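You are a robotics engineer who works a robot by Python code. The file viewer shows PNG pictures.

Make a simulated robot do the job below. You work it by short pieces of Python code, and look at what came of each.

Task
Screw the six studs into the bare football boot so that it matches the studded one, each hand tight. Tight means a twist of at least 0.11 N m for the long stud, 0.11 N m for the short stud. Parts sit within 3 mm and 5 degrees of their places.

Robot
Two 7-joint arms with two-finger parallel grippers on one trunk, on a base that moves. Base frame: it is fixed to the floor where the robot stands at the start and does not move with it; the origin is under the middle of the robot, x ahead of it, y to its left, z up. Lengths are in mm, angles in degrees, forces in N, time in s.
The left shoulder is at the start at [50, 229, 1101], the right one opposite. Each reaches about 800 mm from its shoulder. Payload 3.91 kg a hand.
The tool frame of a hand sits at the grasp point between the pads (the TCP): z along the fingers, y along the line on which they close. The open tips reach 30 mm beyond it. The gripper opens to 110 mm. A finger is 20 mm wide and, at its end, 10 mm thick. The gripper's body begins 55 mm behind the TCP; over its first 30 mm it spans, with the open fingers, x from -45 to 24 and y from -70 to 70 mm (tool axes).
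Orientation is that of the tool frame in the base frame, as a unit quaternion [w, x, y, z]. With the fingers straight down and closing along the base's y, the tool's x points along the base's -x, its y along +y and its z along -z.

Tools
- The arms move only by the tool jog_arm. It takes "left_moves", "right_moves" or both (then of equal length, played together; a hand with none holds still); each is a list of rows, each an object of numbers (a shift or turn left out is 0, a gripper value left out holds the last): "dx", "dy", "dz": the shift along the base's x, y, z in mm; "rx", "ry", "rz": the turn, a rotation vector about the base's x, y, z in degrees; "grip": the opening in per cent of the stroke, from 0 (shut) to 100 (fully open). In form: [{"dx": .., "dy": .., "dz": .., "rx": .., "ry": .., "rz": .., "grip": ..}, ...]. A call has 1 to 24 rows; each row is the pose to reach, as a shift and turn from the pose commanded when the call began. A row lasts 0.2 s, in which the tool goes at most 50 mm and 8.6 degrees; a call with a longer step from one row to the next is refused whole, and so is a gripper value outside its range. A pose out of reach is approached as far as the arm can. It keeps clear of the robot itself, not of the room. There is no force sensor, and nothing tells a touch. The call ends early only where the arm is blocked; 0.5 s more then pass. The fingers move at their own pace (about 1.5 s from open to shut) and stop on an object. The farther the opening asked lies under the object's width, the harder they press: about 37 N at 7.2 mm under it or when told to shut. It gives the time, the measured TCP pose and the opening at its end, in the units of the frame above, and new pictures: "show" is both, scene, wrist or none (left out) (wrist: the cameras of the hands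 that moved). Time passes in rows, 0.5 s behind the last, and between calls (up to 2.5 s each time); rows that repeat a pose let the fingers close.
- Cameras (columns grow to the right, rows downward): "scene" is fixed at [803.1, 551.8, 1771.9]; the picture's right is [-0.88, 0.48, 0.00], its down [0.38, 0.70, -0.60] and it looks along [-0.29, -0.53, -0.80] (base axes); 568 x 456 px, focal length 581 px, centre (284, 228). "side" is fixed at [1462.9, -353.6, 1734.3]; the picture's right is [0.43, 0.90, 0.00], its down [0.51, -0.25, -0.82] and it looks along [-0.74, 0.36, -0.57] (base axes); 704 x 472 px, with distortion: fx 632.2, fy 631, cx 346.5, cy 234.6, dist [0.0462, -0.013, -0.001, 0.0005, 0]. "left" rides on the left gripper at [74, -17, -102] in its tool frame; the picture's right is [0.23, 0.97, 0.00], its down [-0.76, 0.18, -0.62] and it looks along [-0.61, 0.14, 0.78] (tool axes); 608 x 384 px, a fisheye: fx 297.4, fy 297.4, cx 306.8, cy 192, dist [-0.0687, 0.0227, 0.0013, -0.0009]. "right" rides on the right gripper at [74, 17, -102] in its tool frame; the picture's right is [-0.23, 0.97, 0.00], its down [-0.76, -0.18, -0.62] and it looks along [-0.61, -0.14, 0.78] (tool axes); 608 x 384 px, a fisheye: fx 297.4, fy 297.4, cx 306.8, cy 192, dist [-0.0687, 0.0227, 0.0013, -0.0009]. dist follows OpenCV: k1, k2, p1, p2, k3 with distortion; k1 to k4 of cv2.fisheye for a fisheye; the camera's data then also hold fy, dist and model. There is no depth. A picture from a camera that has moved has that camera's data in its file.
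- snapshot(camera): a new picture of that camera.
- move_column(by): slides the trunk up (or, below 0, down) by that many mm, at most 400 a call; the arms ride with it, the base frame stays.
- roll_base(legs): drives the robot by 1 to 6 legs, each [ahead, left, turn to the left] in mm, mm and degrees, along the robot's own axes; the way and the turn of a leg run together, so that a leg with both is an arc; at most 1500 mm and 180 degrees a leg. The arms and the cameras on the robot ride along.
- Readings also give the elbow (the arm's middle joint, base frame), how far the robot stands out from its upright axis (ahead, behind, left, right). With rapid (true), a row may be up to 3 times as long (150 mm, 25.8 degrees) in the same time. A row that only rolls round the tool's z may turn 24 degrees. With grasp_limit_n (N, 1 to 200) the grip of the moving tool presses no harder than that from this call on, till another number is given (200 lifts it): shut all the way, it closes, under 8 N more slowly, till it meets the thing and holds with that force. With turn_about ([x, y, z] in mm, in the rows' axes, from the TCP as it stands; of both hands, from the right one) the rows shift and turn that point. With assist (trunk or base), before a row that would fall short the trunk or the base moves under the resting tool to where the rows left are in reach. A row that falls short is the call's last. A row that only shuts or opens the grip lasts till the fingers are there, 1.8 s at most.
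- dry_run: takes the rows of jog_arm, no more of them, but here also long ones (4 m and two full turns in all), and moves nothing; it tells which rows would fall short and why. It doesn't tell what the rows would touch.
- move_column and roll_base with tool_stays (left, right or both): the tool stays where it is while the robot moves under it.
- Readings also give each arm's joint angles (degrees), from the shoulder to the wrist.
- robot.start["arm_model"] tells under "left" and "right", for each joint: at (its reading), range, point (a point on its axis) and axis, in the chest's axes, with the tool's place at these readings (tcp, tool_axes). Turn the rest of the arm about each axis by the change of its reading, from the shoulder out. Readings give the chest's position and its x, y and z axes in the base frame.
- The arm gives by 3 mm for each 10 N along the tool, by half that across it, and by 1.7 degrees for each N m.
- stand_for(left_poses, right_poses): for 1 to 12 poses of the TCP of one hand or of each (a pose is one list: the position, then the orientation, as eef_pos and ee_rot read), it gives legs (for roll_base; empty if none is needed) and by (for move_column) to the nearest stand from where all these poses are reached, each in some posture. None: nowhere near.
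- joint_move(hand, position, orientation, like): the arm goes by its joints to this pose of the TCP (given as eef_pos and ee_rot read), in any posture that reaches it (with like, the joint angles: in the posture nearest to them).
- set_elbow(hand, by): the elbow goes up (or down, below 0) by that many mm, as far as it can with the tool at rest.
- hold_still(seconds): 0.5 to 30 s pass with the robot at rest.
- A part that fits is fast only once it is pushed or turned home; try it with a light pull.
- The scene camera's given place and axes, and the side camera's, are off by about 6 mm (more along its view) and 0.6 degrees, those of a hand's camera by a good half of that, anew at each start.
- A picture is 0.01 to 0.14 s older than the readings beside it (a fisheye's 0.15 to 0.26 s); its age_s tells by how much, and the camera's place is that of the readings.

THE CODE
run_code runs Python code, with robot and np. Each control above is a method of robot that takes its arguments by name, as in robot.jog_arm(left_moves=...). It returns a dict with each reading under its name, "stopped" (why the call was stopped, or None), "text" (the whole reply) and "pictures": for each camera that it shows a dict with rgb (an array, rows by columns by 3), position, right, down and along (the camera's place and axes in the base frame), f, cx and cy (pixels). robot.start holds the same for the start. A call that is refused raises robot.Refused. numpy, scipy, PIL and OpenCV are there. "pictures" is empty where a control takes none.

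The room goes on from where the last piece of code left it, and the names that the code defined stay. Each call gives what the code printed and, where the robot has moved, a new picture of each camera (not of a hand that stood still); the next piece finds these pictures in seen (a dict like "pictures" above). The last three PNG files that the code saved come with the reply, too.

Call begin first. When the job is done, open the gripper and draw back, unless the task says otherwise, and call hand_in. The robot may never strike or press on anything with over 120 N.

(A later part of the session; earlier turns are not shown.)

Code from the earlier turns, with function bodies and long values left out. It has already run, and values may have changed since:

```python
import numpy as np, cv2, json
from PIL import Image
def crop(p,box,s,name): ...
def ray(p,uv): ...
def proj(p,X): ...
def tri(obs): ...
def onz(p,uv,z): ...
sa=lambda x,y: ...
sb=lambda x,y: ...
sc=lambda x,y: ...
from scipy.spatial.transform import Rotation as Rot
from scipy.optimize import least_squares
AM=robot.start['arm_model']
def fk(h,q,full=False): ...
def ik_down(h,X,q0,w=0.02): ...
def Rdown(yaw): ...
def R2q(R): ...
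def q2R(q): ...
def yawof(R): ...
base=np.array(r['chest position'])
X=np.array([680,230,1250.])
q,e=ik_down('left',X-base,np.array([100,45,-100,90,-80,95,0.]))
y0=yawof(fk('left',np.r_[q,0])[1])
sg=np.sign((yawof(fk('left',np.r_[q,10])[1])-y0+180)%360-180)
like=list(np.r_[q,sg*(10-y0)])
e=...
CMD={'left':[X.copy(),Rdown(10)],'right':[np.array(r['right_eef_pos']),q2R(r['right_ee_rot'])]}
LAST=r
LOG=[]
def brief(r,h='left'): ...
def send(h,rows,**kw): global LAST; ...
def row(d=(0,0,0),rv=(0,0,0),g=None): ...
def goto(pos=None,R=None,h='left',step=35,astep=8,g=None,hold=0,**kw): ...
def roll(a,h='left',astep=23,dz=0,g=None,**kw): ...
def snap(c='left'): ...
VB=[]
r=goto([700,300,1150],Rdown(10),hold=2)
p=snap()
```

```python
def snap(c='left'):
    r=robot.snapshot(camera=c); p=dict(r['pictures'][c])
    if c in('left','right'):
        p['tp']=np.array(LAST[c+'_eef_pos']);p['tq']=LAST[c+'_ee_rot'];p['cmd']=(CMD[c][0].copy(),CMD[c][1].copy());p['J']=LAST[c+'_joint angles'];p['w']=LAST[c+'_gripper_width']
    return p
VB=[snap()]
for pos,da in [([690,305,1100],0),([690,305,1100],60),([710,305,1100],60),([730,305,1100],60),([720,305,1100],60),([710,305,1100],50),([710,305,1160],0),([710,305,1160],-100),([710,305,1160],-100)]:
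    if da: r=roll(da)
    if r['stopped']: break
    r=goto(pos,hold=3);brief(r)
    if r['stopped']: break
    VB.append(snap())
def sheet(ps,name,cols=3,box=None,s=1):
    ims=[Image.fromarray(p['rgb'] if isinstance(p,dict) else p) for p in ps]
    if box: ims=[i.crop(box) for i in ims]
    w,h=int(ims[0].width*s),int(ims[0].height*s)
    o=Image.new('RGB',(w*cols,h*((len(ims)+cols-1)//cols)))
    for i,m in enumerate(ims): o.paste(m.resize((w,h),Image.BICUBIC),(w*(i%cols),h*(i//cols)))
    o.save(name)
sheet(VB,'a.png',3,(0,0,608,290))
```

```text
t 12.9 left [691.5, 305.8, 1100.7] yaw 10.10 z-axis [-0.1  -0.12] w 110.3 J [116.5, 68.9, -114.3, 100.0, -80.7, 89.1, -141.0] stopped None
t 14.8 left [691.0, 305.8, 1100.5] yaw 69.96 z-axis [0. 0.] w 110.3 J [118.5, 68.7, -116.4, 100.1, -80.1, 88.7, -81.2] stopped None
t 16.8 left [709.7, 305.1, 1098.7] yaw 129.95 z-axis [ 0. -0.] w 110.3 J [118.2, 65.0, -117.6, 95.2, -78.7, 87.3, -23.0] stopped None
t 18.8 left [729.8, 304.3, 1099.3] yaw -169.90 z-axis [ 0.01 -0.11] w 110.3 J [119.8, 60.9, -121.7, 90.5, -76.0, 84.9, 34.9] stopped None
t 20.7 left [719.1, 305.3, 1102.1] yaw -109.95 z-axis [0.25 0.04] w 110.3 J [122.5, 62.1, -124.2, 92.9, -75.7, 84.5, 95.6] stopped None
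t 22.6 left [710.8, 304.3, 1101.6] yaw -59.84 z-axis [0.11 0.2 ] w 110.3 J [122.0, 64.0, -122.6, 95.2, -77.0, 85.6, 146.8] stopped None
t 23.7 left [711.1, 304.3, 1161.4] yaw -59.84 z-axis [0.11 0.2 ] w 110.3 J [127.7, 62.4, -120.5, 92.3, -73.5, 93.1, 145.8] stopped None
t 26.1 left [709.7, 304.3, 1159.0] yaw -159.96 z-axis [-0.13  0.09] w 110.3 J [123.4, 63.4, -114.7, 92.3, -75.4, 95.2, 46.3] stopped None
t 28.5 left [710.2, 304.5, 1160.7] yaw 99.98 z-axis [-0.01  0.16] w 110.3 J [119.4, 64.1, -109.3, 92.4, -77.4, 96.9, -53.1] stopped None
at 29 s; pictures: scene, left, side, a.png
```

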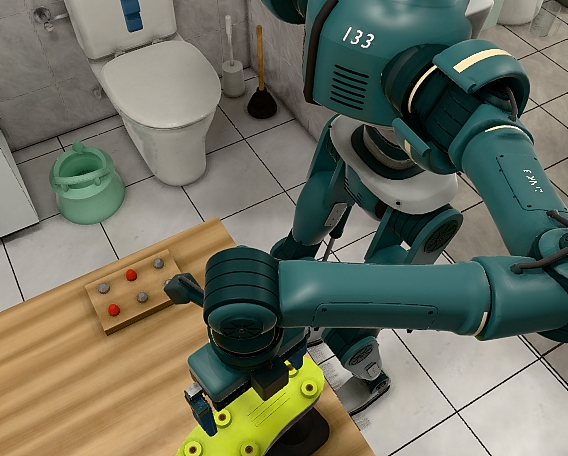

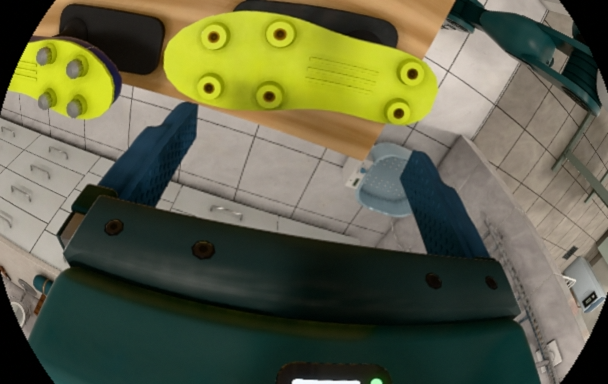

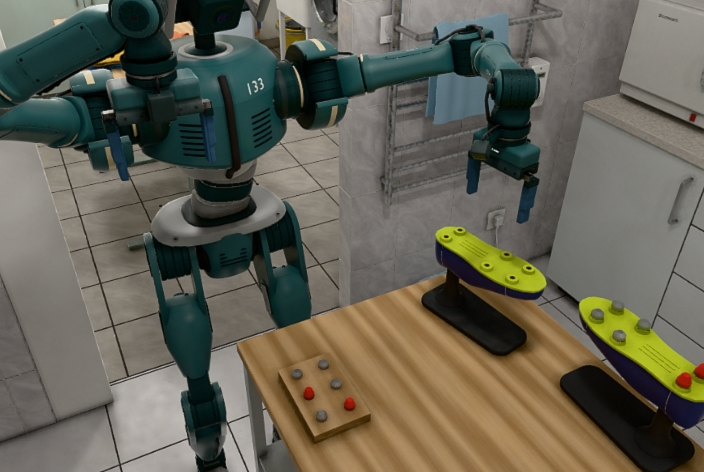

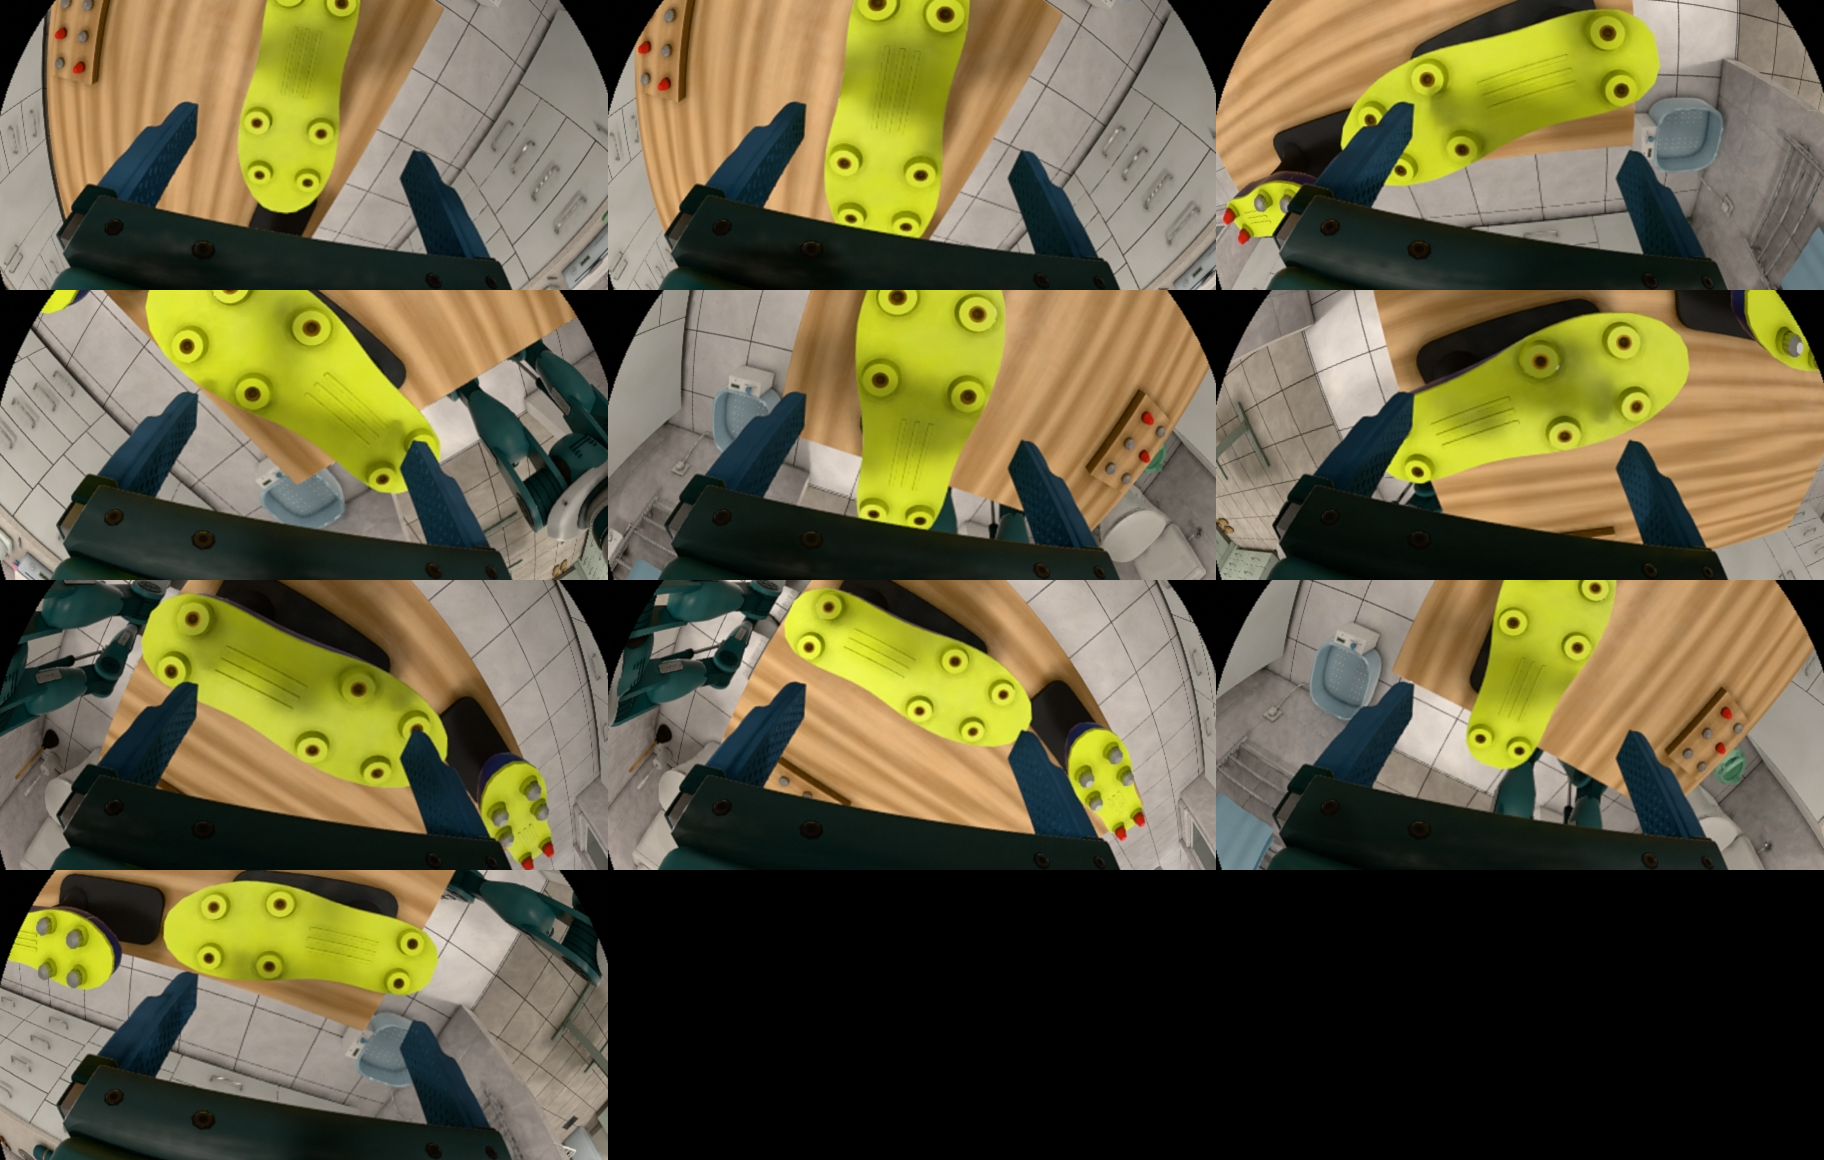

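```python
from scipy import ndimage as ndi
def find_holes(p):
    im=p['rgb'].astype(float);G=im[...,1];B=im[...,2];Rr=im[...,0]
    yel=(G>B+50)&(G>Rr*0.98)&(G>90)
    fill=ndi.binary_fill_holes(yel);lab,n=ndi.label(fill&~yel);out=[]
    for i in range(1,n+1):
        m=lab==i
        if not 25<m.sum()<400: continue
        if G[m].min()>70 or B[m].mean()>45 or Rr[m].mean()>G[m].mean()*2.2: continue
        m2=ndi.binary_dilation(m,iterations=2);ring=ndi.binary_dilation(m2,iterations=1)&~m2
        bg=np.median(G[ring]);w=np.clip((bg*0.9-G)/(bg*0.4),0,1)*m2
        ys,xs=np.mgrid[:G.shape[0],:G.shape[1]]
        out.append(((w*xs).sum()/w.sum(),(w*ys).sum()/w.sum(),w.sum()))
    return np.array(out)
H0=np.array([[634.45,265.72,1026.29],[626.05,302.86,1026.88],[744,283.12,1026.59],[732.07,336.23,1027.26],[793.64,302.63,1027.22],[783,348,1027]])
OBS=[]
for i,p in enumerate(VB):
    d=find_holes(p);pr=proj(p,H0)
    for u,v,a in d:
        e=np.linalg.norm(pr-[u,v],axis=1);j=e.argmin()
        if e[j]<25: OBS.append((i,j,u,v))
for j in range(6):
    print(j,*tri([(VB[i],(u,v)) for i,jj,u,v in OBS if jj==j]))
# nominal camera in tool frame
for p in VB[:4]:
    R=q2R(p['tq']);print(R.T@(p['position']-p['tp']),(np.array([p['right'],p['down'],p['along']])@R).round(4).tolist())
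```

```text
0 [ 630.24  256.43 1019.35] [1.8, 2.28, 1.65, 1.99, 0.94, 2.06, 1.95]
1 [ 622.59  296.27 1020.62] [1.05, 1.43, 1.26, 2.24, 2.33, 0.71, 2.15, 1.92]
2 [ 747.2   273.27 1020.22] [1.04, 2.04, 1.97, 0.82, 2.07, 1.44, 1.37, 1.29, 1.88, 1.36]
3 [ 735.29  329.74 1020.4 ] [1.75, 1.76, 1.82, 1.5, 2.0, 1.56, 1.44, 0.91, 1.36, 1.58]
4 [ 799.51  293.05 1020.03] [1.27, 2.45, 1.26, 0.85, 0.63, 1.26, 1.67, 1.22]
5 [ 790.51  339.83 1020.02] [1.48, 1.67, 1.75, 1.94, 1.9, 1.81, 0.59]
[  73.79  -18.68 -102.76] [[0.2261, 0.9741, -0.0005], [-0.7609, 0.1763, -0.6244], [-0.6081, 0.1416, 0.7811]]
[  75.34  -18.19 -101.9 ] [[0.2271, 0.9739, -0.0018], [-0.7611, 0.1763, -0.6242], [-0.6076, 0.1431, 0.7813]]
[  75.58  -16.93 -101.6 ] [[0.2278, 0.9737, -0.0012], [-0.762, 0.1774, -0.6227], [-0.6061, 0.1428, 0.7825]]
[  73.75  -17.67 -103.5 ] [[0.2298, 0.9732, -0.0001], [-0.7603, 0.1794, -0.6244], [-0.6076, 0.1435, 0.7811]]
at 29 s; pictures: none, as the robot has not moved
```

```python
Cn=np.mean([np.array([p['right'],p['down'],p['along']])@q2R(p['tq']) for p in VB],0)
u_,_,vt=np.linalg.svd(Cn);Cn=u_@vt   # rows: cam axes in tool frame
tn=np.mean([q2R(p['tq']).T@(p['position']-p['tp']) for p in VB],0);print(tn,Cn)
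INTR={k:VB[0][k] for k in('f','fy','cx','cy','dist','model')}
def mkcam(tp,R,he):
    C=Cn@Rot.from_rotvec(np.radians(he[3:6])).as_matrix().T
    A=C@R.T
    d=dict(INTR);d.update(position=tp+R@(tn+he[:3]),right=A[0],down=A[1],along=A[2]);return d
def pose_of(p,src):
    if src=='cmd': return p['cmd']
    if src=='read': return p['tp'],q2R(p['tq'])
    A=np.array([p['right'],p['down'],p['along']]);R=A.T@Cn;u_,_,vt=np.linalg.svd(R);R=u_@vt
    return p['position']-R@tn,R
def bundle(V,O,H0,src,sp=None,sr=0.1):
    nv=len(V);PS=[pose_of(p,src) for p in V];O=np.array(O);nh=len(H0)
    def f(x):
        he=x[:6];H=x[6:6+3*nh].reshape(-1,3);res=[]
        for i in range(nv):
            tp,R=PS[i]
            if sp:
                e=x[6+3*nh+6*i:12+3*nh+6*i];tp=tp+e[:3];R=Rot.from_rotvec(np.radians(e[3:])).as_matrix()@R
                res.append(np.r_[e[:3]/sp,e[3:]/sr]*0.25)
            o=O[O[:,0]==i]
            if len(o): res.append((proj(mkcam(tp,R,he),H[o[:,1].astype(int)])-o[:,2:4]).ravel())
        res.append(np.r_[he[:3]/3,he[3:]/0.35]*0.25)
        return np.concatenate(res)
    x0=np.r_[np.zeros(6),H0.ravel(),np.zeros(6*nv if sp else 0)]
    s=least_squares(f,x0,loss='soft_l1');return s
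for src in['cmd','read','cam']:
    s=bundle(VB,OBS,H0,src);print(src,'rms',np.sqrt((s.fun**2).mean()).round(3),'he',s.x[:6]);print(s.x[6:24].reshape(6,3))
s=bundle(VB,OBS,H0,'cam',0.7);print('rms',np.sqrt((s.fun**2).mean()).round(3),'he',s.x[:6]);print(s.x[6:24].reshape(6,3))
E=s.x[24:].reshape(-1,6)
for p,e in zip(VB,E):
    t=pose_of(p,'cam')[0]+e[:3];print('fit-cam',e,'fit-read',t-p['tp'],'fit-cmd',t-p['cmd'][0])
```

```text
[  74.16  -17.37 -101.71] [[ 0.23  0.97  0.  ]
 [-0.76  0.18 -0.62]
 [-0.61  0.14  0.78]]
cmd rms 0.482 he [-5.61  1.94  0.   -0.08  0.12  0.05]
[[ 634.91  259.46 1031.55]
 [ 627.25  296.98 1032.37]
 [ 744.76  275.3  1031.48]
 [ 733.57  328.47 1031.63]
 [ 794.68  293.75 1030.94]
 [ 784.87  338.07 1031.8 ]]
read rms 0.69 he [-5.57  5.36  6.3   0.27  0.19  1.88]
[[ 634.65  262.01 1027.23]
 [ 628.46  299.34 1027.56]
 [ 743.89  274.42 1027.06]
 [ 734.48  327.45 1026.87]
 [ 793.9   291.35 1026.6 ]
 [ 785.83  335.54 1026.56]]
cam rms 0.623 he [-5.35  0.88 -3.48 -0.05  0.17 -0.64]
[[ 635.24  258.01 1034.12]
 [ 627.33  295.72 1035.6 ]
 [ 745.25  275.57 1035.09]
 [ 733.39  328.62 1035.39]
 [ 794.73  294.72 1035.07]
 [ 785.    339.12 1035.18]]
rms 0.109 he [-4.87  1.68 -0.04 -0.04 -0.02 -0.09]
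[[ 635.61  259.11 1032.75]
 [ 627.76  296.46 1033.04]
 [ 744.9   275.27 1032.87]
 [ 733.61  328.17 1032.9 ]
 [ 794.27  293.89 1032.79]
 [ 784.95  337.97 1032.8 ]]
fit-cam [-0.7   0.33  0.14  0.01  0.02  0.02] fit-read [ 0.   -0.84  1.27] fit-cmd [-0.1   0.56  0.97]
fit-cam [ 0.12 -0.24 -0.48 -0.    0.01 -0.  ] fit-read [-0.9  -1.03 -0.22] fit-cmd [ 0.6  -0.23  0.48]
fit-cam [ 0.58  0.7   0.4   0.03 -0.02  0.02] fit-read [-0.54 -0.56  0.21] fit-cmd [0.46 0.24 0.71]
fit-cam [ 0.22 -0.22 -1.13 -0.02 -0.   -0.07] fit-read [-0.05  0.15  0.74] fit-cmd [-0.35  0.25 -0.56]
fit-cam [ 0.44  0.14  0.08  0.   -0.01  0.01] fit-read [-1.37 -0.27 -0.36] fit-cmd [-1.57 -0.97 -1.06]
fit-cam [-0.04 -0.51  0.6  -0.02  0.01  0.02] fit-read [ 0.72 -1.08 -0.75] fit-cmd [-0.18 -0.78  1.35]
fit-cam [ 0.83 -0.32  0.16  0.01 -0.02 -0.01] fit-read [ 0.4   0.35 -1.45] fit-cmd [ 1.2  -0.35  0.15]
fit-cam [-1.02  0.24  0.68  0.01  0.05  0.03] fit-read [-0.33  0.03 -0.53] fit-cmd [ 0.77 -0.67  0.87]
fit-cam [-0.16 -0.11  0.22 -0.    0.01  0.01] fit-read [-0.08 -0.33  1.13] fit-cmd [-0.38 -1.03  0.13]
fit-cam [-0.31 -0.01 -0.74  0.    0.   -0.02] fit-read [ 0.09 -0.03 -0.1 ] fit-cmd [ 0.29 -0.53  0.6 ]
at 29 s; pictures: none, as the robot has not moved
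```

```python
HE=s.x[:6].copy();HOLES=s.x[6:24].reshape(6,3).copy()
def toolcam(he=None): return mkcam(np.zeros(3),np.eye(3),HE if he is None else he)
r=goto([700,150,1160],hold=1);brief(r)
F=[snap()]
for g in[50,20,0]:
    r=send('left',[row(g=g)]);r=robot.hold_still(seconds=0.5);LAST=r;brief(r);F.append(snap())
crop(F[0],(150,80,230,160),10,'a.png');crop(F[0],(380,130,460,210),10,'b.png')
sheet(F[1:],'c.png',3,(220,90,380,250),4)
```

```text
t 30.1 left [699.1, 151.7, 1159.7] yaw 99.98 z-axis [-0.01  0.16] w 110.3 J [117.5, 49.0, -106.0, 102.4, -71.8, 91.5, -28.9] stopped None
t 31.5 left [699.1, 151.8, 1159.8] yaw 99.98 z-axis [-0.01  0.16] w 55.5 J [117.5, 49.0, -106.0, 102.5, -71.8, 91.5, -28.9] stopped None
t 32.8 left [699.1, 151.8, 1159.8] yaw 99.98 z-axis [-0.01  0.16] w 22.2 J [117.5, 49.0, -106.0, 102.5, -71.8, 91.5, -28.9] stopped None
t 34.1 left [699.1, 151.8, 1159.8] yaw 99.98 z-axis [-0.01  0.16] w 0.0 J [117.5, 49.0, -106.0, 102.5, -71.8, 91.5, -28.9] stopped None
at 34 s; pictures: scene, left, side, a.png, b.png, c.png
```

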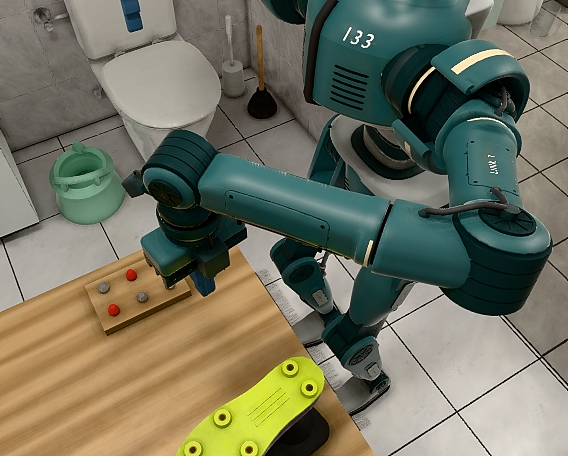

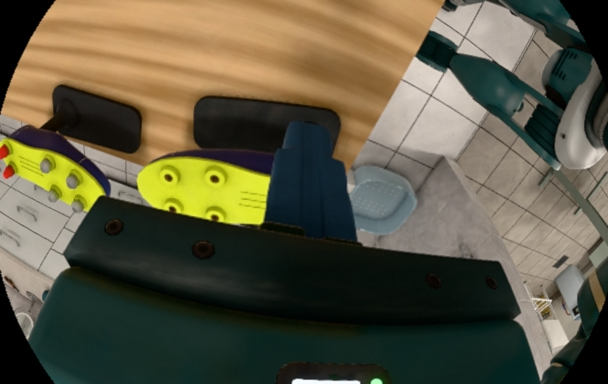

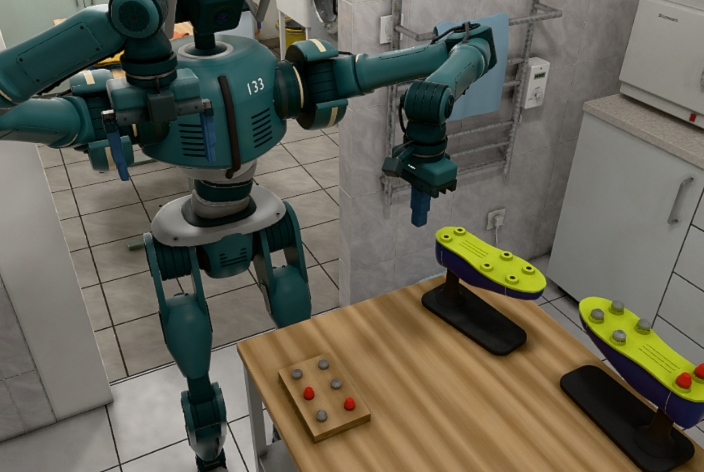

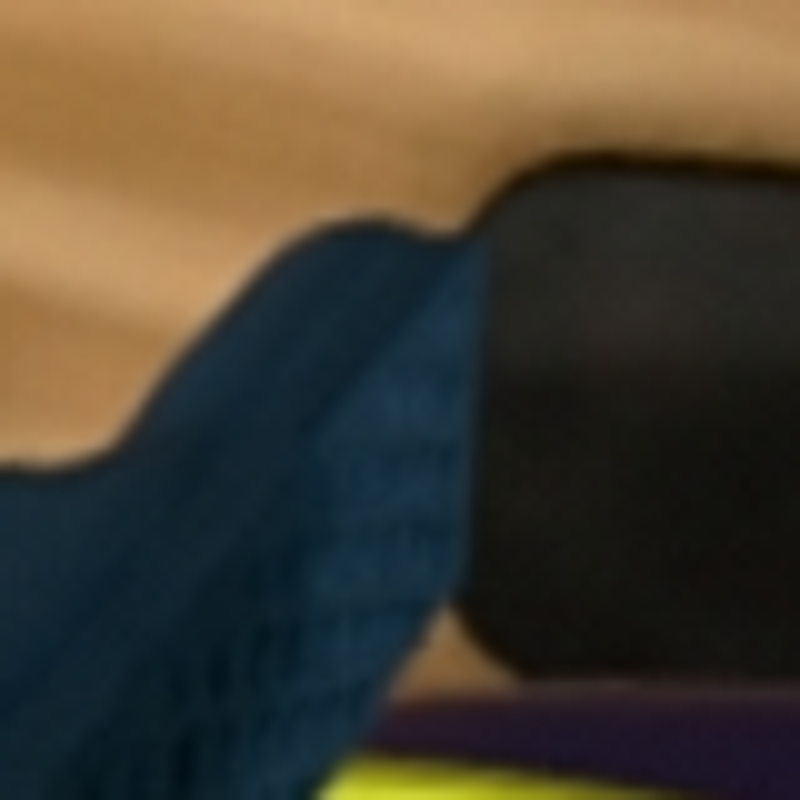

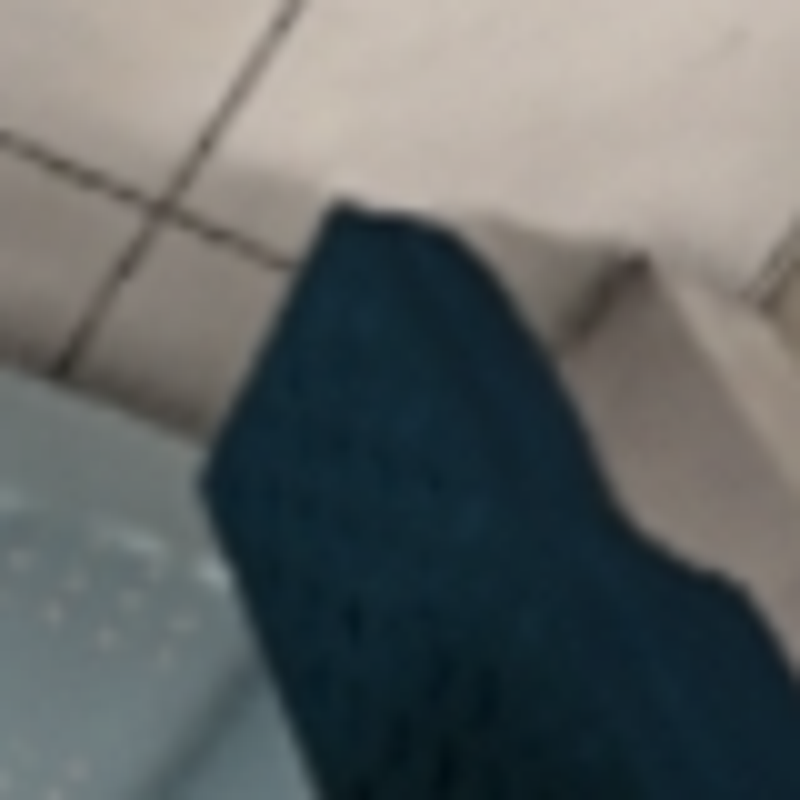

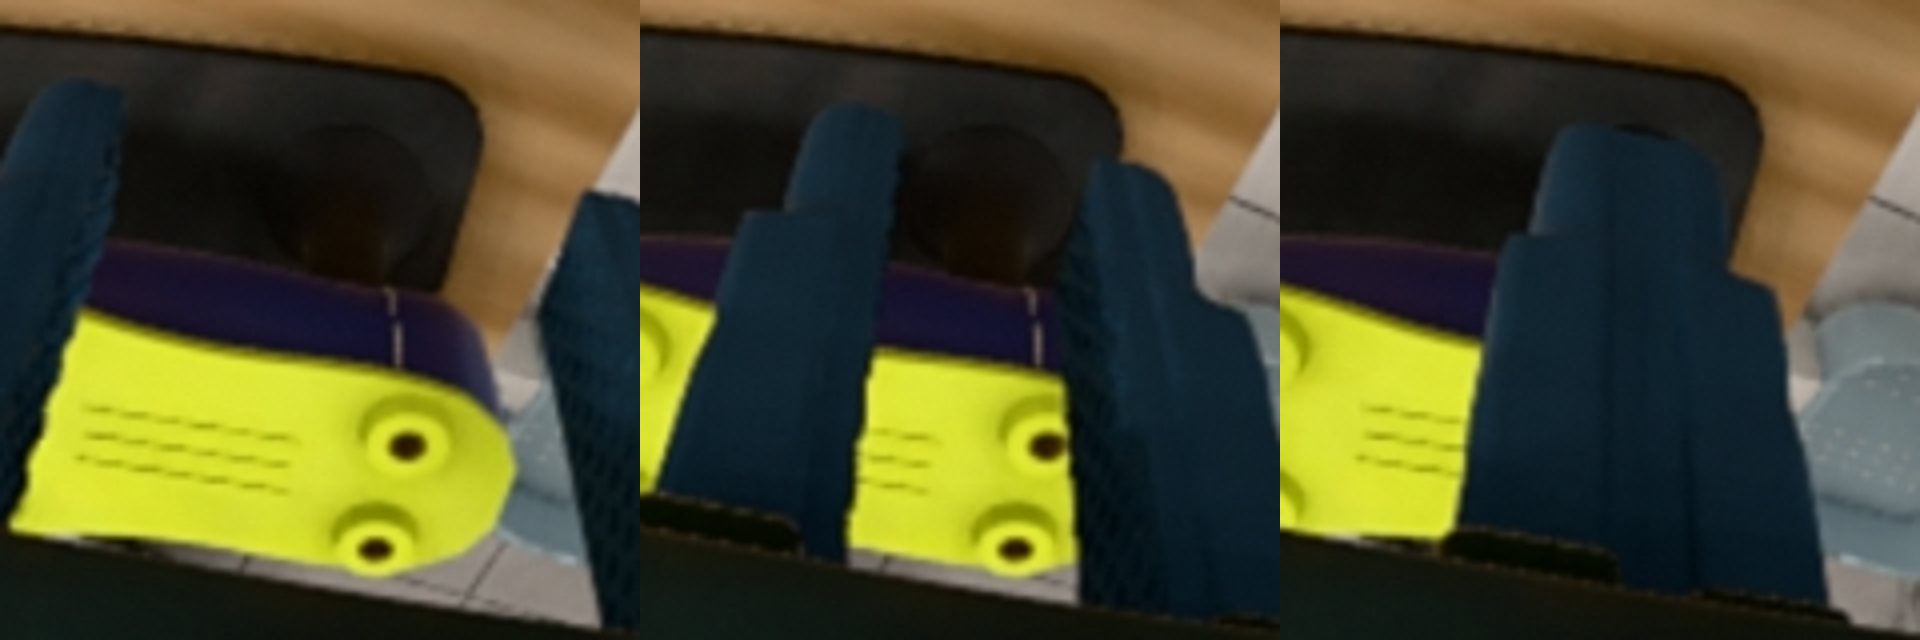

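```python
tc=toolcam()
pts={'L1':((150+49.0-.5,80+23.5-.5),-55.15),'L2':((150+46.5-.5,80+57.5-.5),-55.15),'R1':((380+33.5-.5,130+19.8-.5),55.15),'R2':((380+19.8-.5,130+48.5-.5),55.15)}
for k,(uv,y) in pts.items():
    o,d=ray(tc,uv);print(k,o+d*(y-o[1])/d[1], onz(tc,uv,30))
print(proj(tc,[[10,-55.15,30],[-10,-55.15,30],[10,55.15,30],[-10,55.15,30],[10,0,30]]))
crop(VB[7],(430,130,560,280),7,'a.png')
crop(F[3],(0,110,130,230),7,'b.png')
```

```text
L1 [ 11.45 -55.15  25.58] [  9.44 -56.52  30.  ]
L2 [ -7.07 -55.15  24.58] [-10.35 -56.84  30.  ]
R1 [10.31 55.15 26.18] [ 8.55 57.26 30.  ]
R2 [-8.87 55.15 26.23] [-11.18  57.24  30.  ]
[[201.11 102.33]
 [198.96 136.91]
 [410.71 146.14]
 [396.91 175.64]
 [310.27 121.45]]
at 34 s; pictures: a.png, b.png
```

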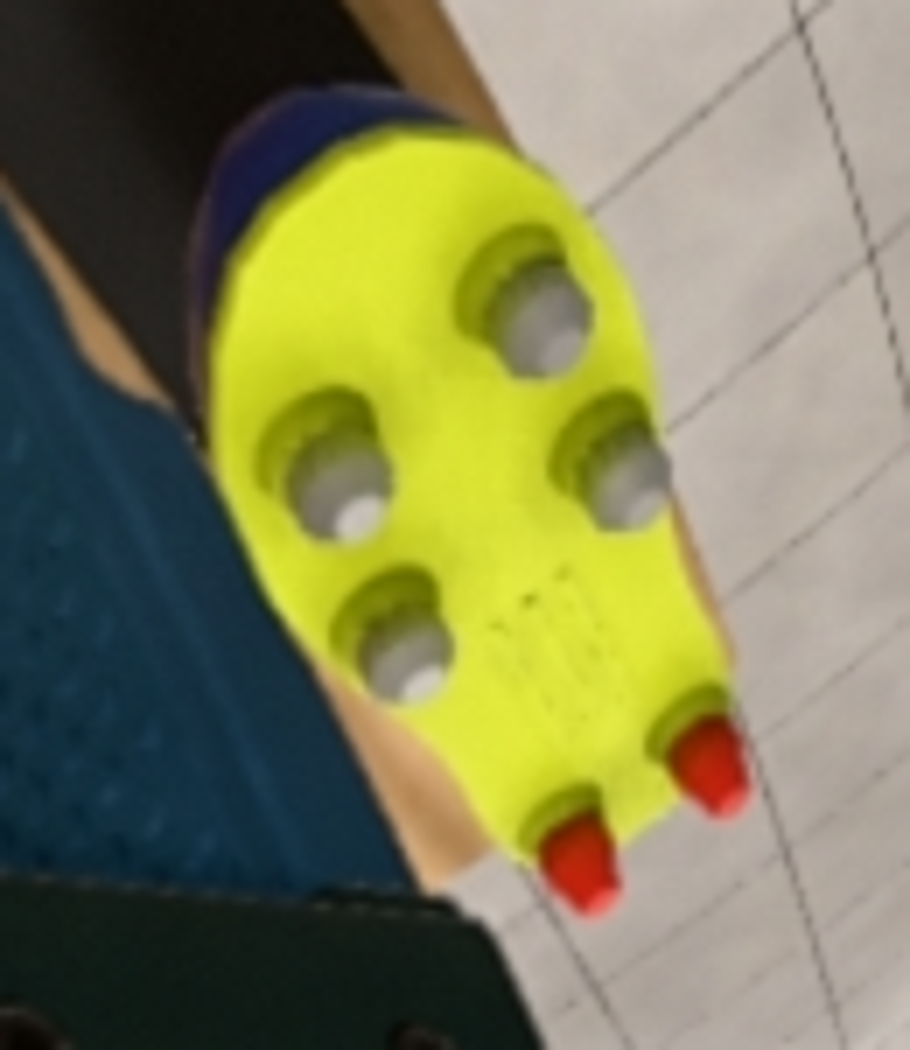

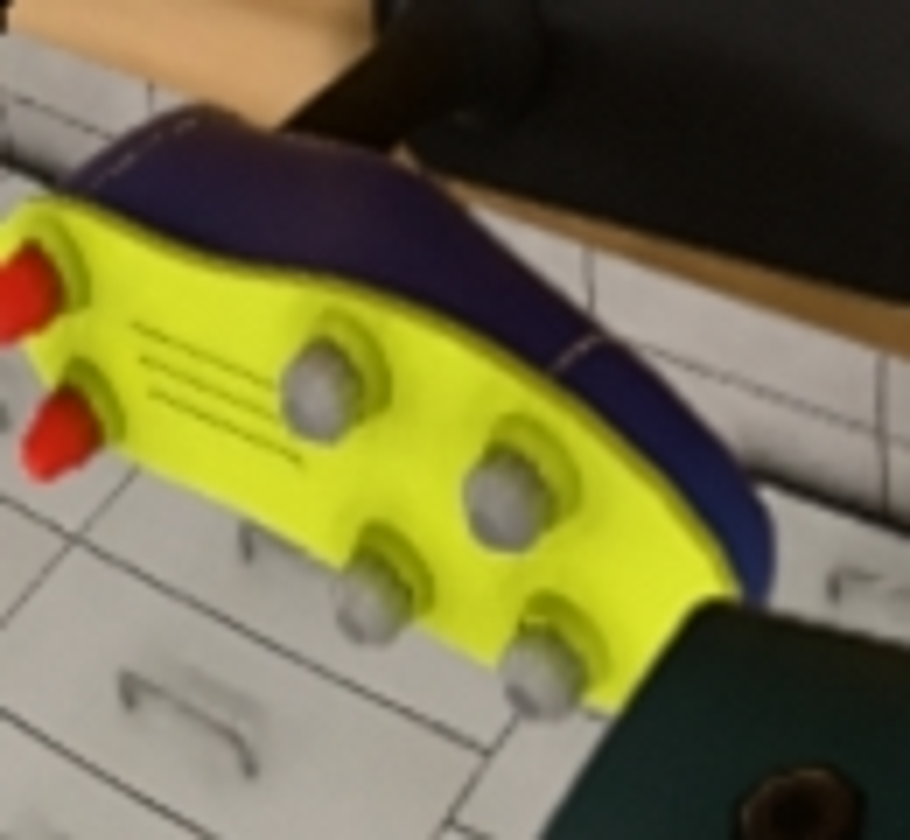

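```python
HE[2]=4.3;HOLES[:,2]-=4.34
r=goto([760,-50,1060],g=100,hold=2);brief(r)
VS=[snap()]
for pos,da in [([765,-60,965],0),([765,-60,965],-90),([765,-60,965],180),([765,-60,965],75)]:
    if da: r=roll(da)
    if r['stopped']: break
    r=goto(pos,hold=3);brief(r)
    if r['stopped']: break
    VS.append(snap())
sheet(VS[1:],'a.png',2,(150,0,470,240),3)
```

```text
t 36.1 left [758.4, -51.0, 1060.4] yaw 100.07 z-axis [-0.07 -0.09] w 110.0 J [102.9, 12.7, -107.4, 77.7, -74.2, 78.9, -18.4] stopped None
t 37.4 left [764.6, -60.7, 963.5] yaw 100.07 z-axis [-0.07 -0.09] w 110.0 J [93.0, 8.7, -111.4, 72.2, -80.3, 71.0, -18.8] stopped None
t 39.6 left [764.7, -60.6, 964.9] yaw 9.98 z-axis [0. 0.] w 110.0 J [91.5, 9.5, -108.7, 72.2, -82.6, 72.8, -108.7] stopped None
t 42.6 left [765.3, -59.9, 966.7] yaw -170.02 z-axis [ 0.01 -0.11] w 110.0 J [95.9, 7.4, -117.0, 72.1, -75.4, 67.1, 70.2] stopped None
t 44.7 left [765.1, -60.0, 964.9] yaw -95.03 z-axis [ 0.08 -0.08] w 110.0 J [98.6, 5.7, -121.7, 72.0, -70.7, 64.0, 144.4] stopped None
at 45 s; pictures: scene, left, side, a.png
```

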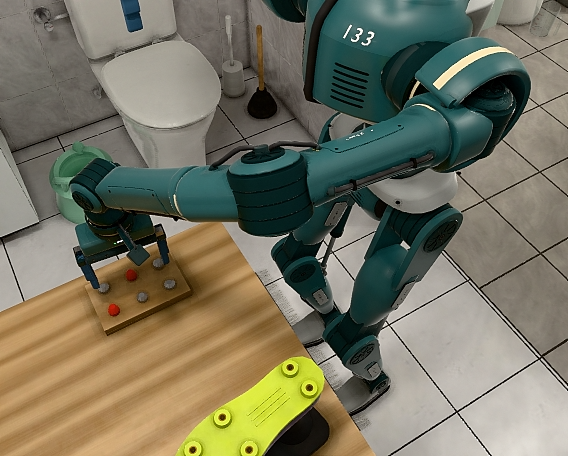

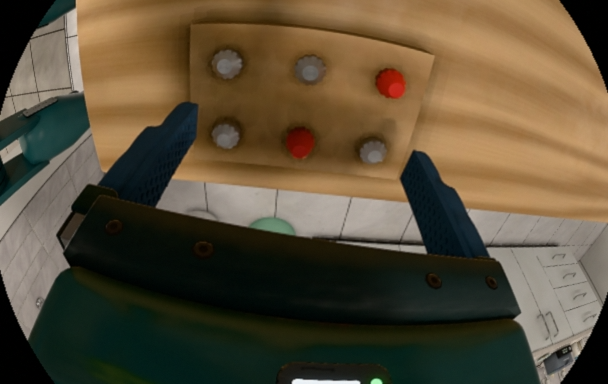

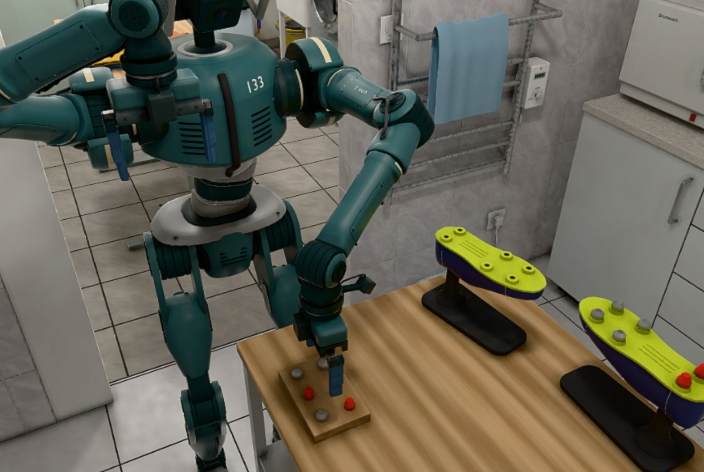

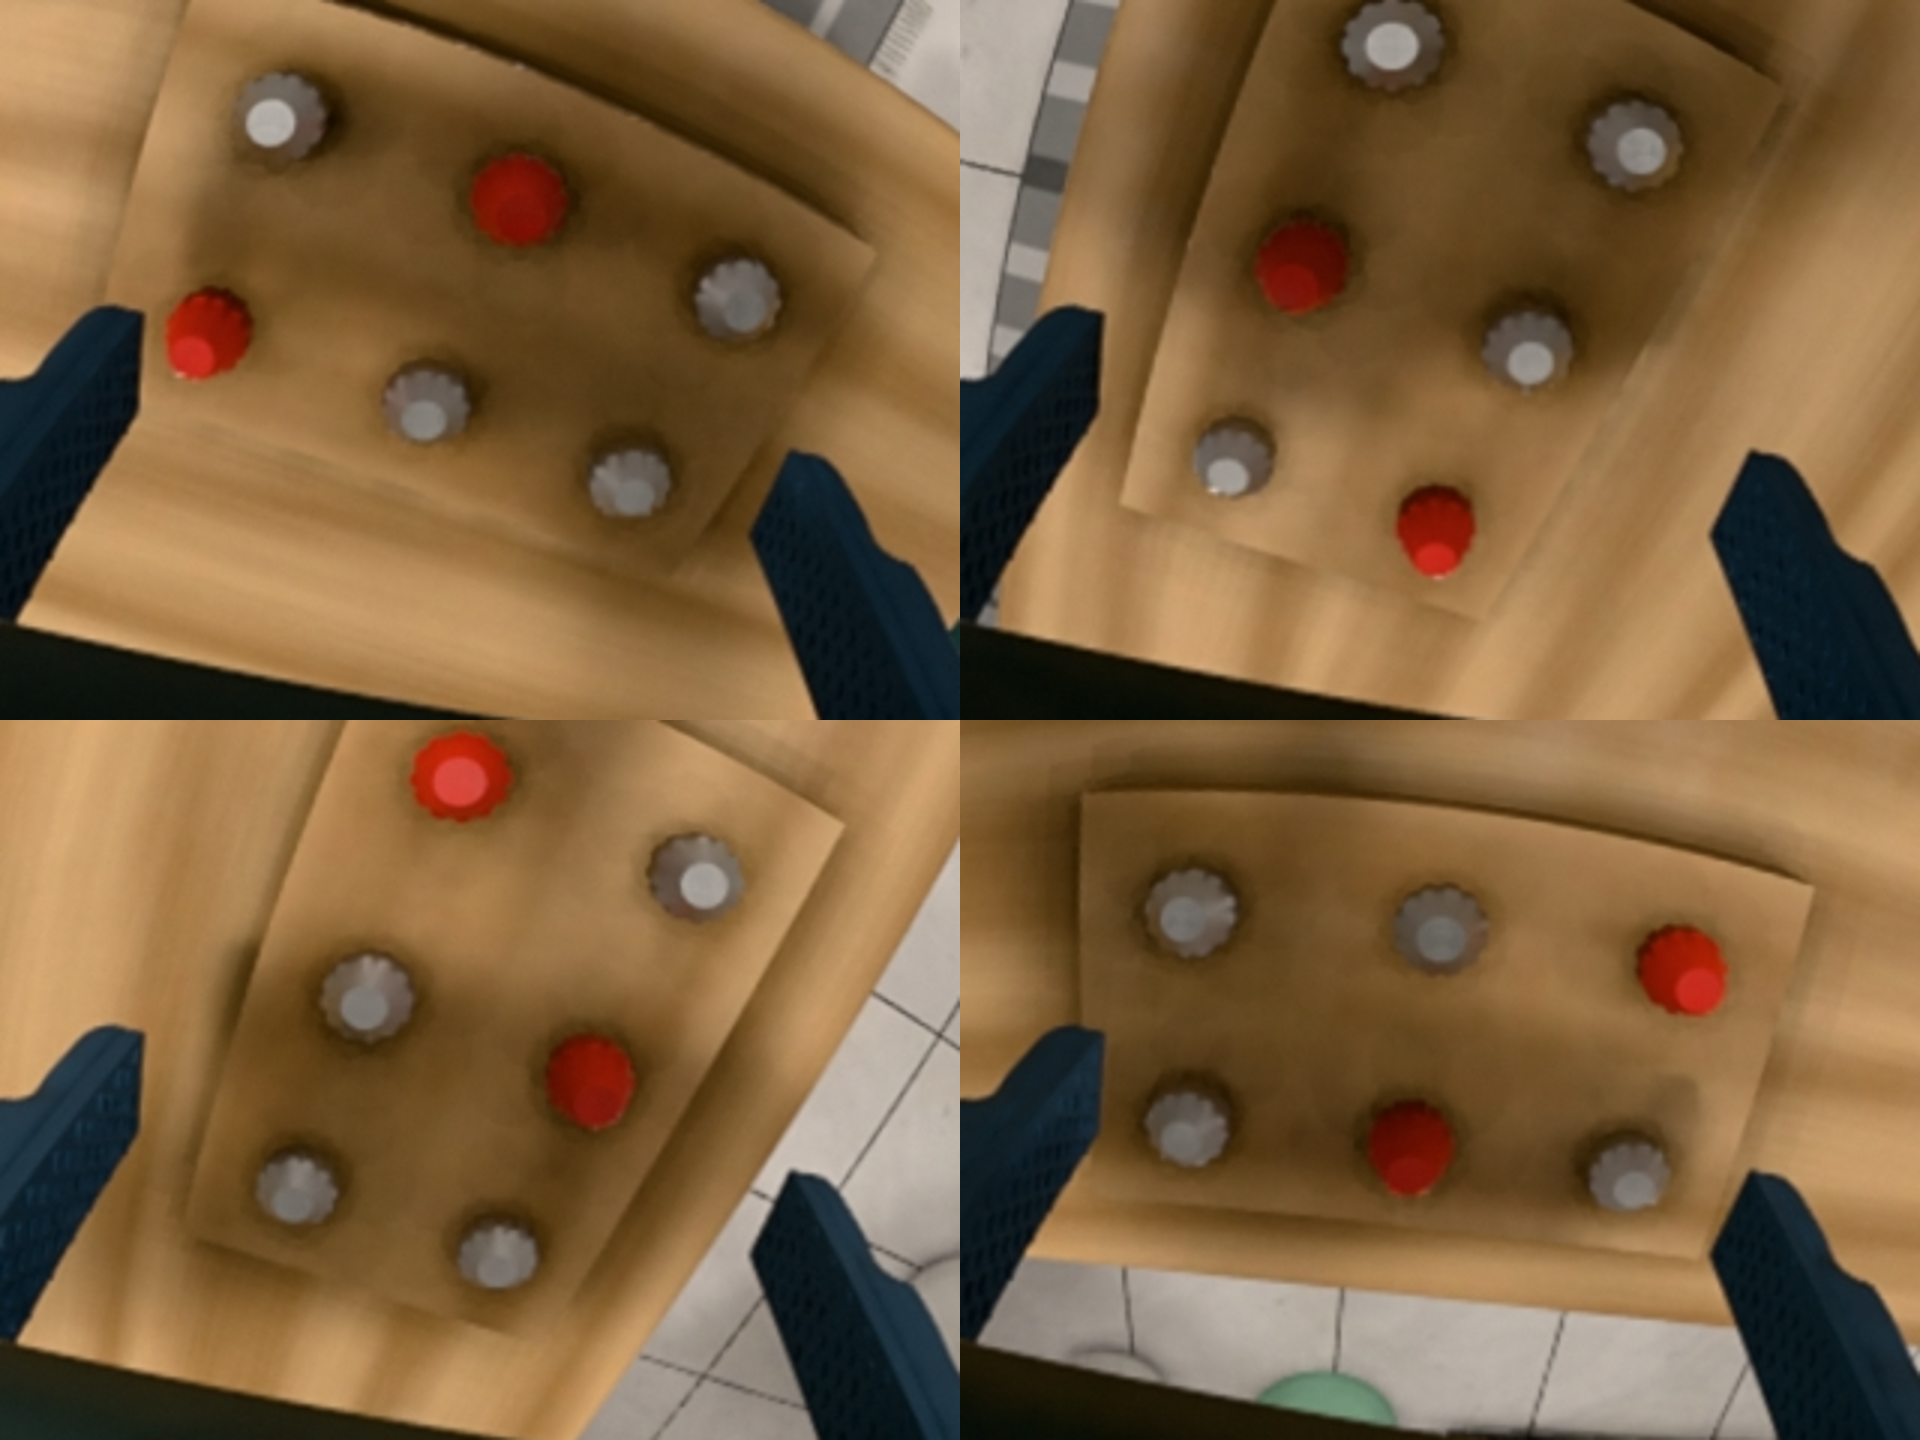

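```python
def cal(p,src='cmd'):
    tp,R=pose_of(p,src);c=mkcam(tp,R,HE);c['rgb']=p['rgb'];return c
def sh(x,y):
    i=(x//960)+2*(y//720);return 1+i,(150+(x%960)/3-.5,(y%720)/3-.5)
tops={'g1':[(743,309),(1392,45),(497,1272),(1187,1140)],'g2':[(631,496),(1641,151),(294,1203),(1182,918)],
'r1':[(516,214),(1295,286),(600,1105),(1408,1174)],'g3':[(424,421),(1531,363),(363,1006),(1440,938)],
'g4':[(270,123),(1226,476),(704,885),(1636,1190)],'r2':[(193,356),(1436,558),(460,781),(1698,990)],
'c1':[(875,248),(1096,1195)],'c2':[(1121,502),(845,824),(1704,1258)],'c3':[(1812,886),(1487,619)],'c4':[(1781,95),(1083,792),(186,1236)]}
ST={}
for k,l in tops.items():
    X,e=tri([(cal(VS[sh(*a)[0]]),sh(*a)[1]) for a in l]);ST[k]=X;print(k,X,e)
c=cal(VS[3]);d=np.linalg.norm(c['position']-[ST['r2'][0],ST['r2'][1],880]);print(d)
print(onz(c,sh(412,780)[1],880),onz(c,sh(511,778)[1],880),onz(c,sh(433,781)[1],893),onz(c,sh(487,781)[1],893))
```

```text
g1 [713.23 -89.36 888.99] [0.97, 1.04, 0.27, 0.56]
g2 [712.33 -36.91 889.  ] [1.51, 0.61, 0.98, 0.93]
r1 [765.57 -88.75 894.71] [1.81, 0.61, 0.88, 1.08]
g3 [764.57 -36.05 889.33] [1.13, 0.59, 0.53, 0.78]
g4 [817.79 -87.99 889.55] [1.23, 1.13, 0.05, 0.32]
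r2 [816.93 -35.69 895.07] [1.16, 0.6, 0.33, 0.58]
c1 [ 685.9  -115.38  875.92] [0.46, 0.46]
c2 [ 846.85 -114.23  874.44] [0.44, 0.51, 0.89]
c3 [843.19  -9.16 876.71] [0.02, 0.02]
c4 [684.39 -12.42 877.11] [0.77, 1.48, 1.31]
182.94486049510593
[812.43 -27.44 880.  ] [820.44 -45.3  880.  ] [814.96 -31.47 893.  ] [818.81 -40.61 893.  ]
at 45 s; pictures: none, as the robot has not moved
```

```python
def Rhor(az,pitch=0):
    a=np.radians(az);t=np.radians(pitch)
    z=np.array([np.cos(a)*np.cos(t),np.sin(a)*np.cos(t),np.sin(t)]);x=np.array([-np.cos(a)*np.sin(t),-np.sin(a)*np.sin(t),np.cos(t)])
    return np.c_[x,np.cross(z,x),z]
def ik(h,X,R,q0):
    rg=np.array(AM[h]['range']);mid=rg.mean(1);hw=(rg[:,1]-rg[:,0])/2
    def f(q):
        x,A=fk(h,q);return np.r_[x-X,Rot.from_matrix(A@R.T).as_rotvec()*200,((q-mid)/hw)**3*2]
    s=least_squares(f,np.clip(q0,rg[:,0]+1,rg[:,1]-1),bounds=(rg[:,0],rg[:,1]))
    return s.x,np.linalg.norm(s.fun[:6])
def obs_pose(H,az,D=100):
    R=Rhor(az);return H-R@np.array([38,5,D]),R
base=np.array(LAST['chest position']);print(base,LAST['right_joint angles'])
cands=[(np.array([620,-300,1040.]),Rhor(30))]+[obs_pose(HOLES[j],az,D) for j,az,D in[(0,75,100),(1,75,130),(2,70,100),(3,70,140),(4,65,100),(5,65,140)]]
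for X,R in cands:
    for q0 in [[60,30,-60,90,-60,20,0],[60,30,-60,90,60,-20,-100],[60,30,-60,90,-120,40,100]]:
        q,e=ik('right',X-base,R,np.array(q0,float));pts=fk('right',q,True)[2]+base
        print(X.round(0),q.round(0),round(e,1),'elbow',pts[3].round(0),'wrist',pts[5].round(0))
```

```text
[ 251.4  -79.5 1244. ] [121.2, 37.2, -79.5, 96.1, -59.6, 114.6, -111.9]
[ 620. -300. 1040.] [  7.  83. -58. 135. -84. -41. -44.] 0.0 elbow [ 318. -614. 1193.] wrist [ 455. -395. 1040.]
[ 620. -300. 1040.] [  7.  83. -58. 135. -84. -41. -44.] 0.0 elbow [ 318. -614. 1193.] wrist [ 455. -395. 1040.]
[ 620. -300. 1040.] [  7.  83. -58. 135. -84. -41. -44.] 0.0 elbow [ 318. -614. 1193.] wrist [ 455. -395. 1040.]
[605. 164. 990.] [  23.    0.  -65.   90. -115.   13.  -44.] 0.0 elbow [ 428. -290.  961.] wrist [556. -20. 990.]
[605. 164. 990.] [ 42.   5. -86.  90. -57.  -9. -81.] 0.0 elbow [ 508. -316. 1012.] wrist [556. -20. 990.]
[605. 164. 990.] [  23.    0.  -65.   90. -115.   13.  -44.] 0.0 elbow [ 428. -290.  961.] wrist [556. -20. 990.]
[589. 172. 991.] [  18.   -2.  -63.   91. -120.   15.  -43.] 0.0 elbow [ 408. -279.  954.] wrist [540. -11. 991.]
[589. 172. 991.] [ 41.   4. -88.  91. -54. -11. -85.] 0.0 elbow [ 507. -309. 1011.] wrist [540. -11. 991.]
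[589. 172. 991.] [  18.   -2.  -63.   91. -120.   15.  -43.] 0.0 elbow [ 408. -279.  954.] wrist [540. -11. 991.]
[706. 183. 991.] [ 55.  -3. -92.  68. -99. -13. -24.] 0.0 elbow [ 552. -273. 1064.] wrist [641.   4. 991.]
[706. 183. 991.] [ 38.  -6. -68.  68. -55.   6. -92.] 0.0 elbow [ 498. -259. 1008.] wrist [641.   4. 991.]
[706. 183. 991.] [ 55.  -3. -92.  68. -99. -13. -24.] 0.0 elbow [ 552. -273. 1064.] wrist [641.   4. 991.]
[681. 198. 991.] [ 48.  -4. -86.  71. -89.  -9. -42.] 0.0 elbow [ 532. -265. 1040.] wrist [616.  20. 991.]
[681. 198. 991.] [ 38.  -7. -71.  71. -64.   2. -82.] 0.0 elbow [ 493. -254. 1006.] wrist [616.  20. 991.]
[681. 198. 991.] [ 48.  -4. -86.  71. -89.  -9. -42.] 0.0 elbow [ 532. -265. 1040.] wrist [616.  20. 991.]
[747. 205. 990.] [  57.  -11.  -93.   54. -101.  -16.  -18.] 0.0 elbow [ 552. -230. 1078.] wrist [667.  33. 991.]
[747. 205. 990.] [  40.  -15.  -62.   54.  -42.    8. -110.] 0.0 elbow [ 497. -213. 1023.] wrist [667.  33. 991.]
[747. 205. 990.] [  57.  -11.  -93.   54. -101.  -16.  -18.] 0.0 elbow [ 552. -230. 1078.] wrist [667.  33. 991.]
[721. 213. 990.] [ 52. -10. -88.  60. -91. -13. -35.] 0.0 elbow [ 539. -234. 1058.] wrist [641.  41. 991.]
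[721. 213. 990.] [  37.  -14.  -64.   60.  -54.    4. -100.] 0.0 elbow [ 486. -216. 1012.] wrist [641.  41. 991.]
[721. 213. 990.] [ 52. -10. -88.  60. -91. -13. -35.] 0.0 elbow [ 539. -234. 1058.] wrist [641.  41. 991.]
at 45 s; pictures: none, as the robot has not moved
```

```python
r=goto([760,-40,1110]);r=goto([740,200,1130],hold=1);brief(r)
PARK=(np.array([690,-300,1060.]),Rhor(35))
q,e=ik('right',PARK[0]-base,PARK[1],np.array([30,60,-60,110,-80,-30,-44.]));print(q,e)
try:
    r=robot.joint_move(hand='right',position=list(PARK[0]),orientation=R2q(PARK[1]),like=list(q)); print(r['text']);LAST=r
    CMD['right']=[PARK[0].copy(),PARK[1].copy()]
except robot.Refused as e: print(e)
```

```text
t 48.3 left [739.8, 199.8, 1130.7] yaw -95.03 z-axis [ 0.08 -0.08] w 110.0 J [123.0, 47.8, -123.0, 93.4, -68.8, 81.8, 122.7] stopped None
[ 16.26  77.49 -51.23 125.84 -85.15 -23.37 -34.06] 0.008791699044157213
time_s: 52.4
left_eef_pos: [739.8, 199.9, 1130.6]
left_ee_rot: [0.001, 0.737, 0.675, 0.0]
left_gripper_width: 110.0
left_joint angles: [122.8, 47.8, -123.0, 93.5, -69.0, 81.6, 122.8]
left_elbow: [489.1, 370.0, 1356.9]
right_eef_pos: [690.6, -298.9, 1059.4]
right_ee_rot: [-0.211, 0.673, 0.212, 0.676]
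right_gripper_width: 110.1
right_joint angles: [17.1, 77.5, -52.6, 125.3, -86.3, -24.1, -33.2]
right_elbow: [335.5, -606.6, 1168.3]
trunk travel left (down, up): [-465.0, 38.0]
robot x, y, heading: [247.2, -80.4, 0.1]
stands out: [559.0, 295.0, 520.0, 596.0]
chest position: [250.7, -79.6, 1245.4]
chest axes: [[1.0, 0.0015, 0.0], [-0.0015, 1.0, 0.0], [0.0, 0.0, 1.0]]
at 52 s; pictures: scene, right, left, side
```

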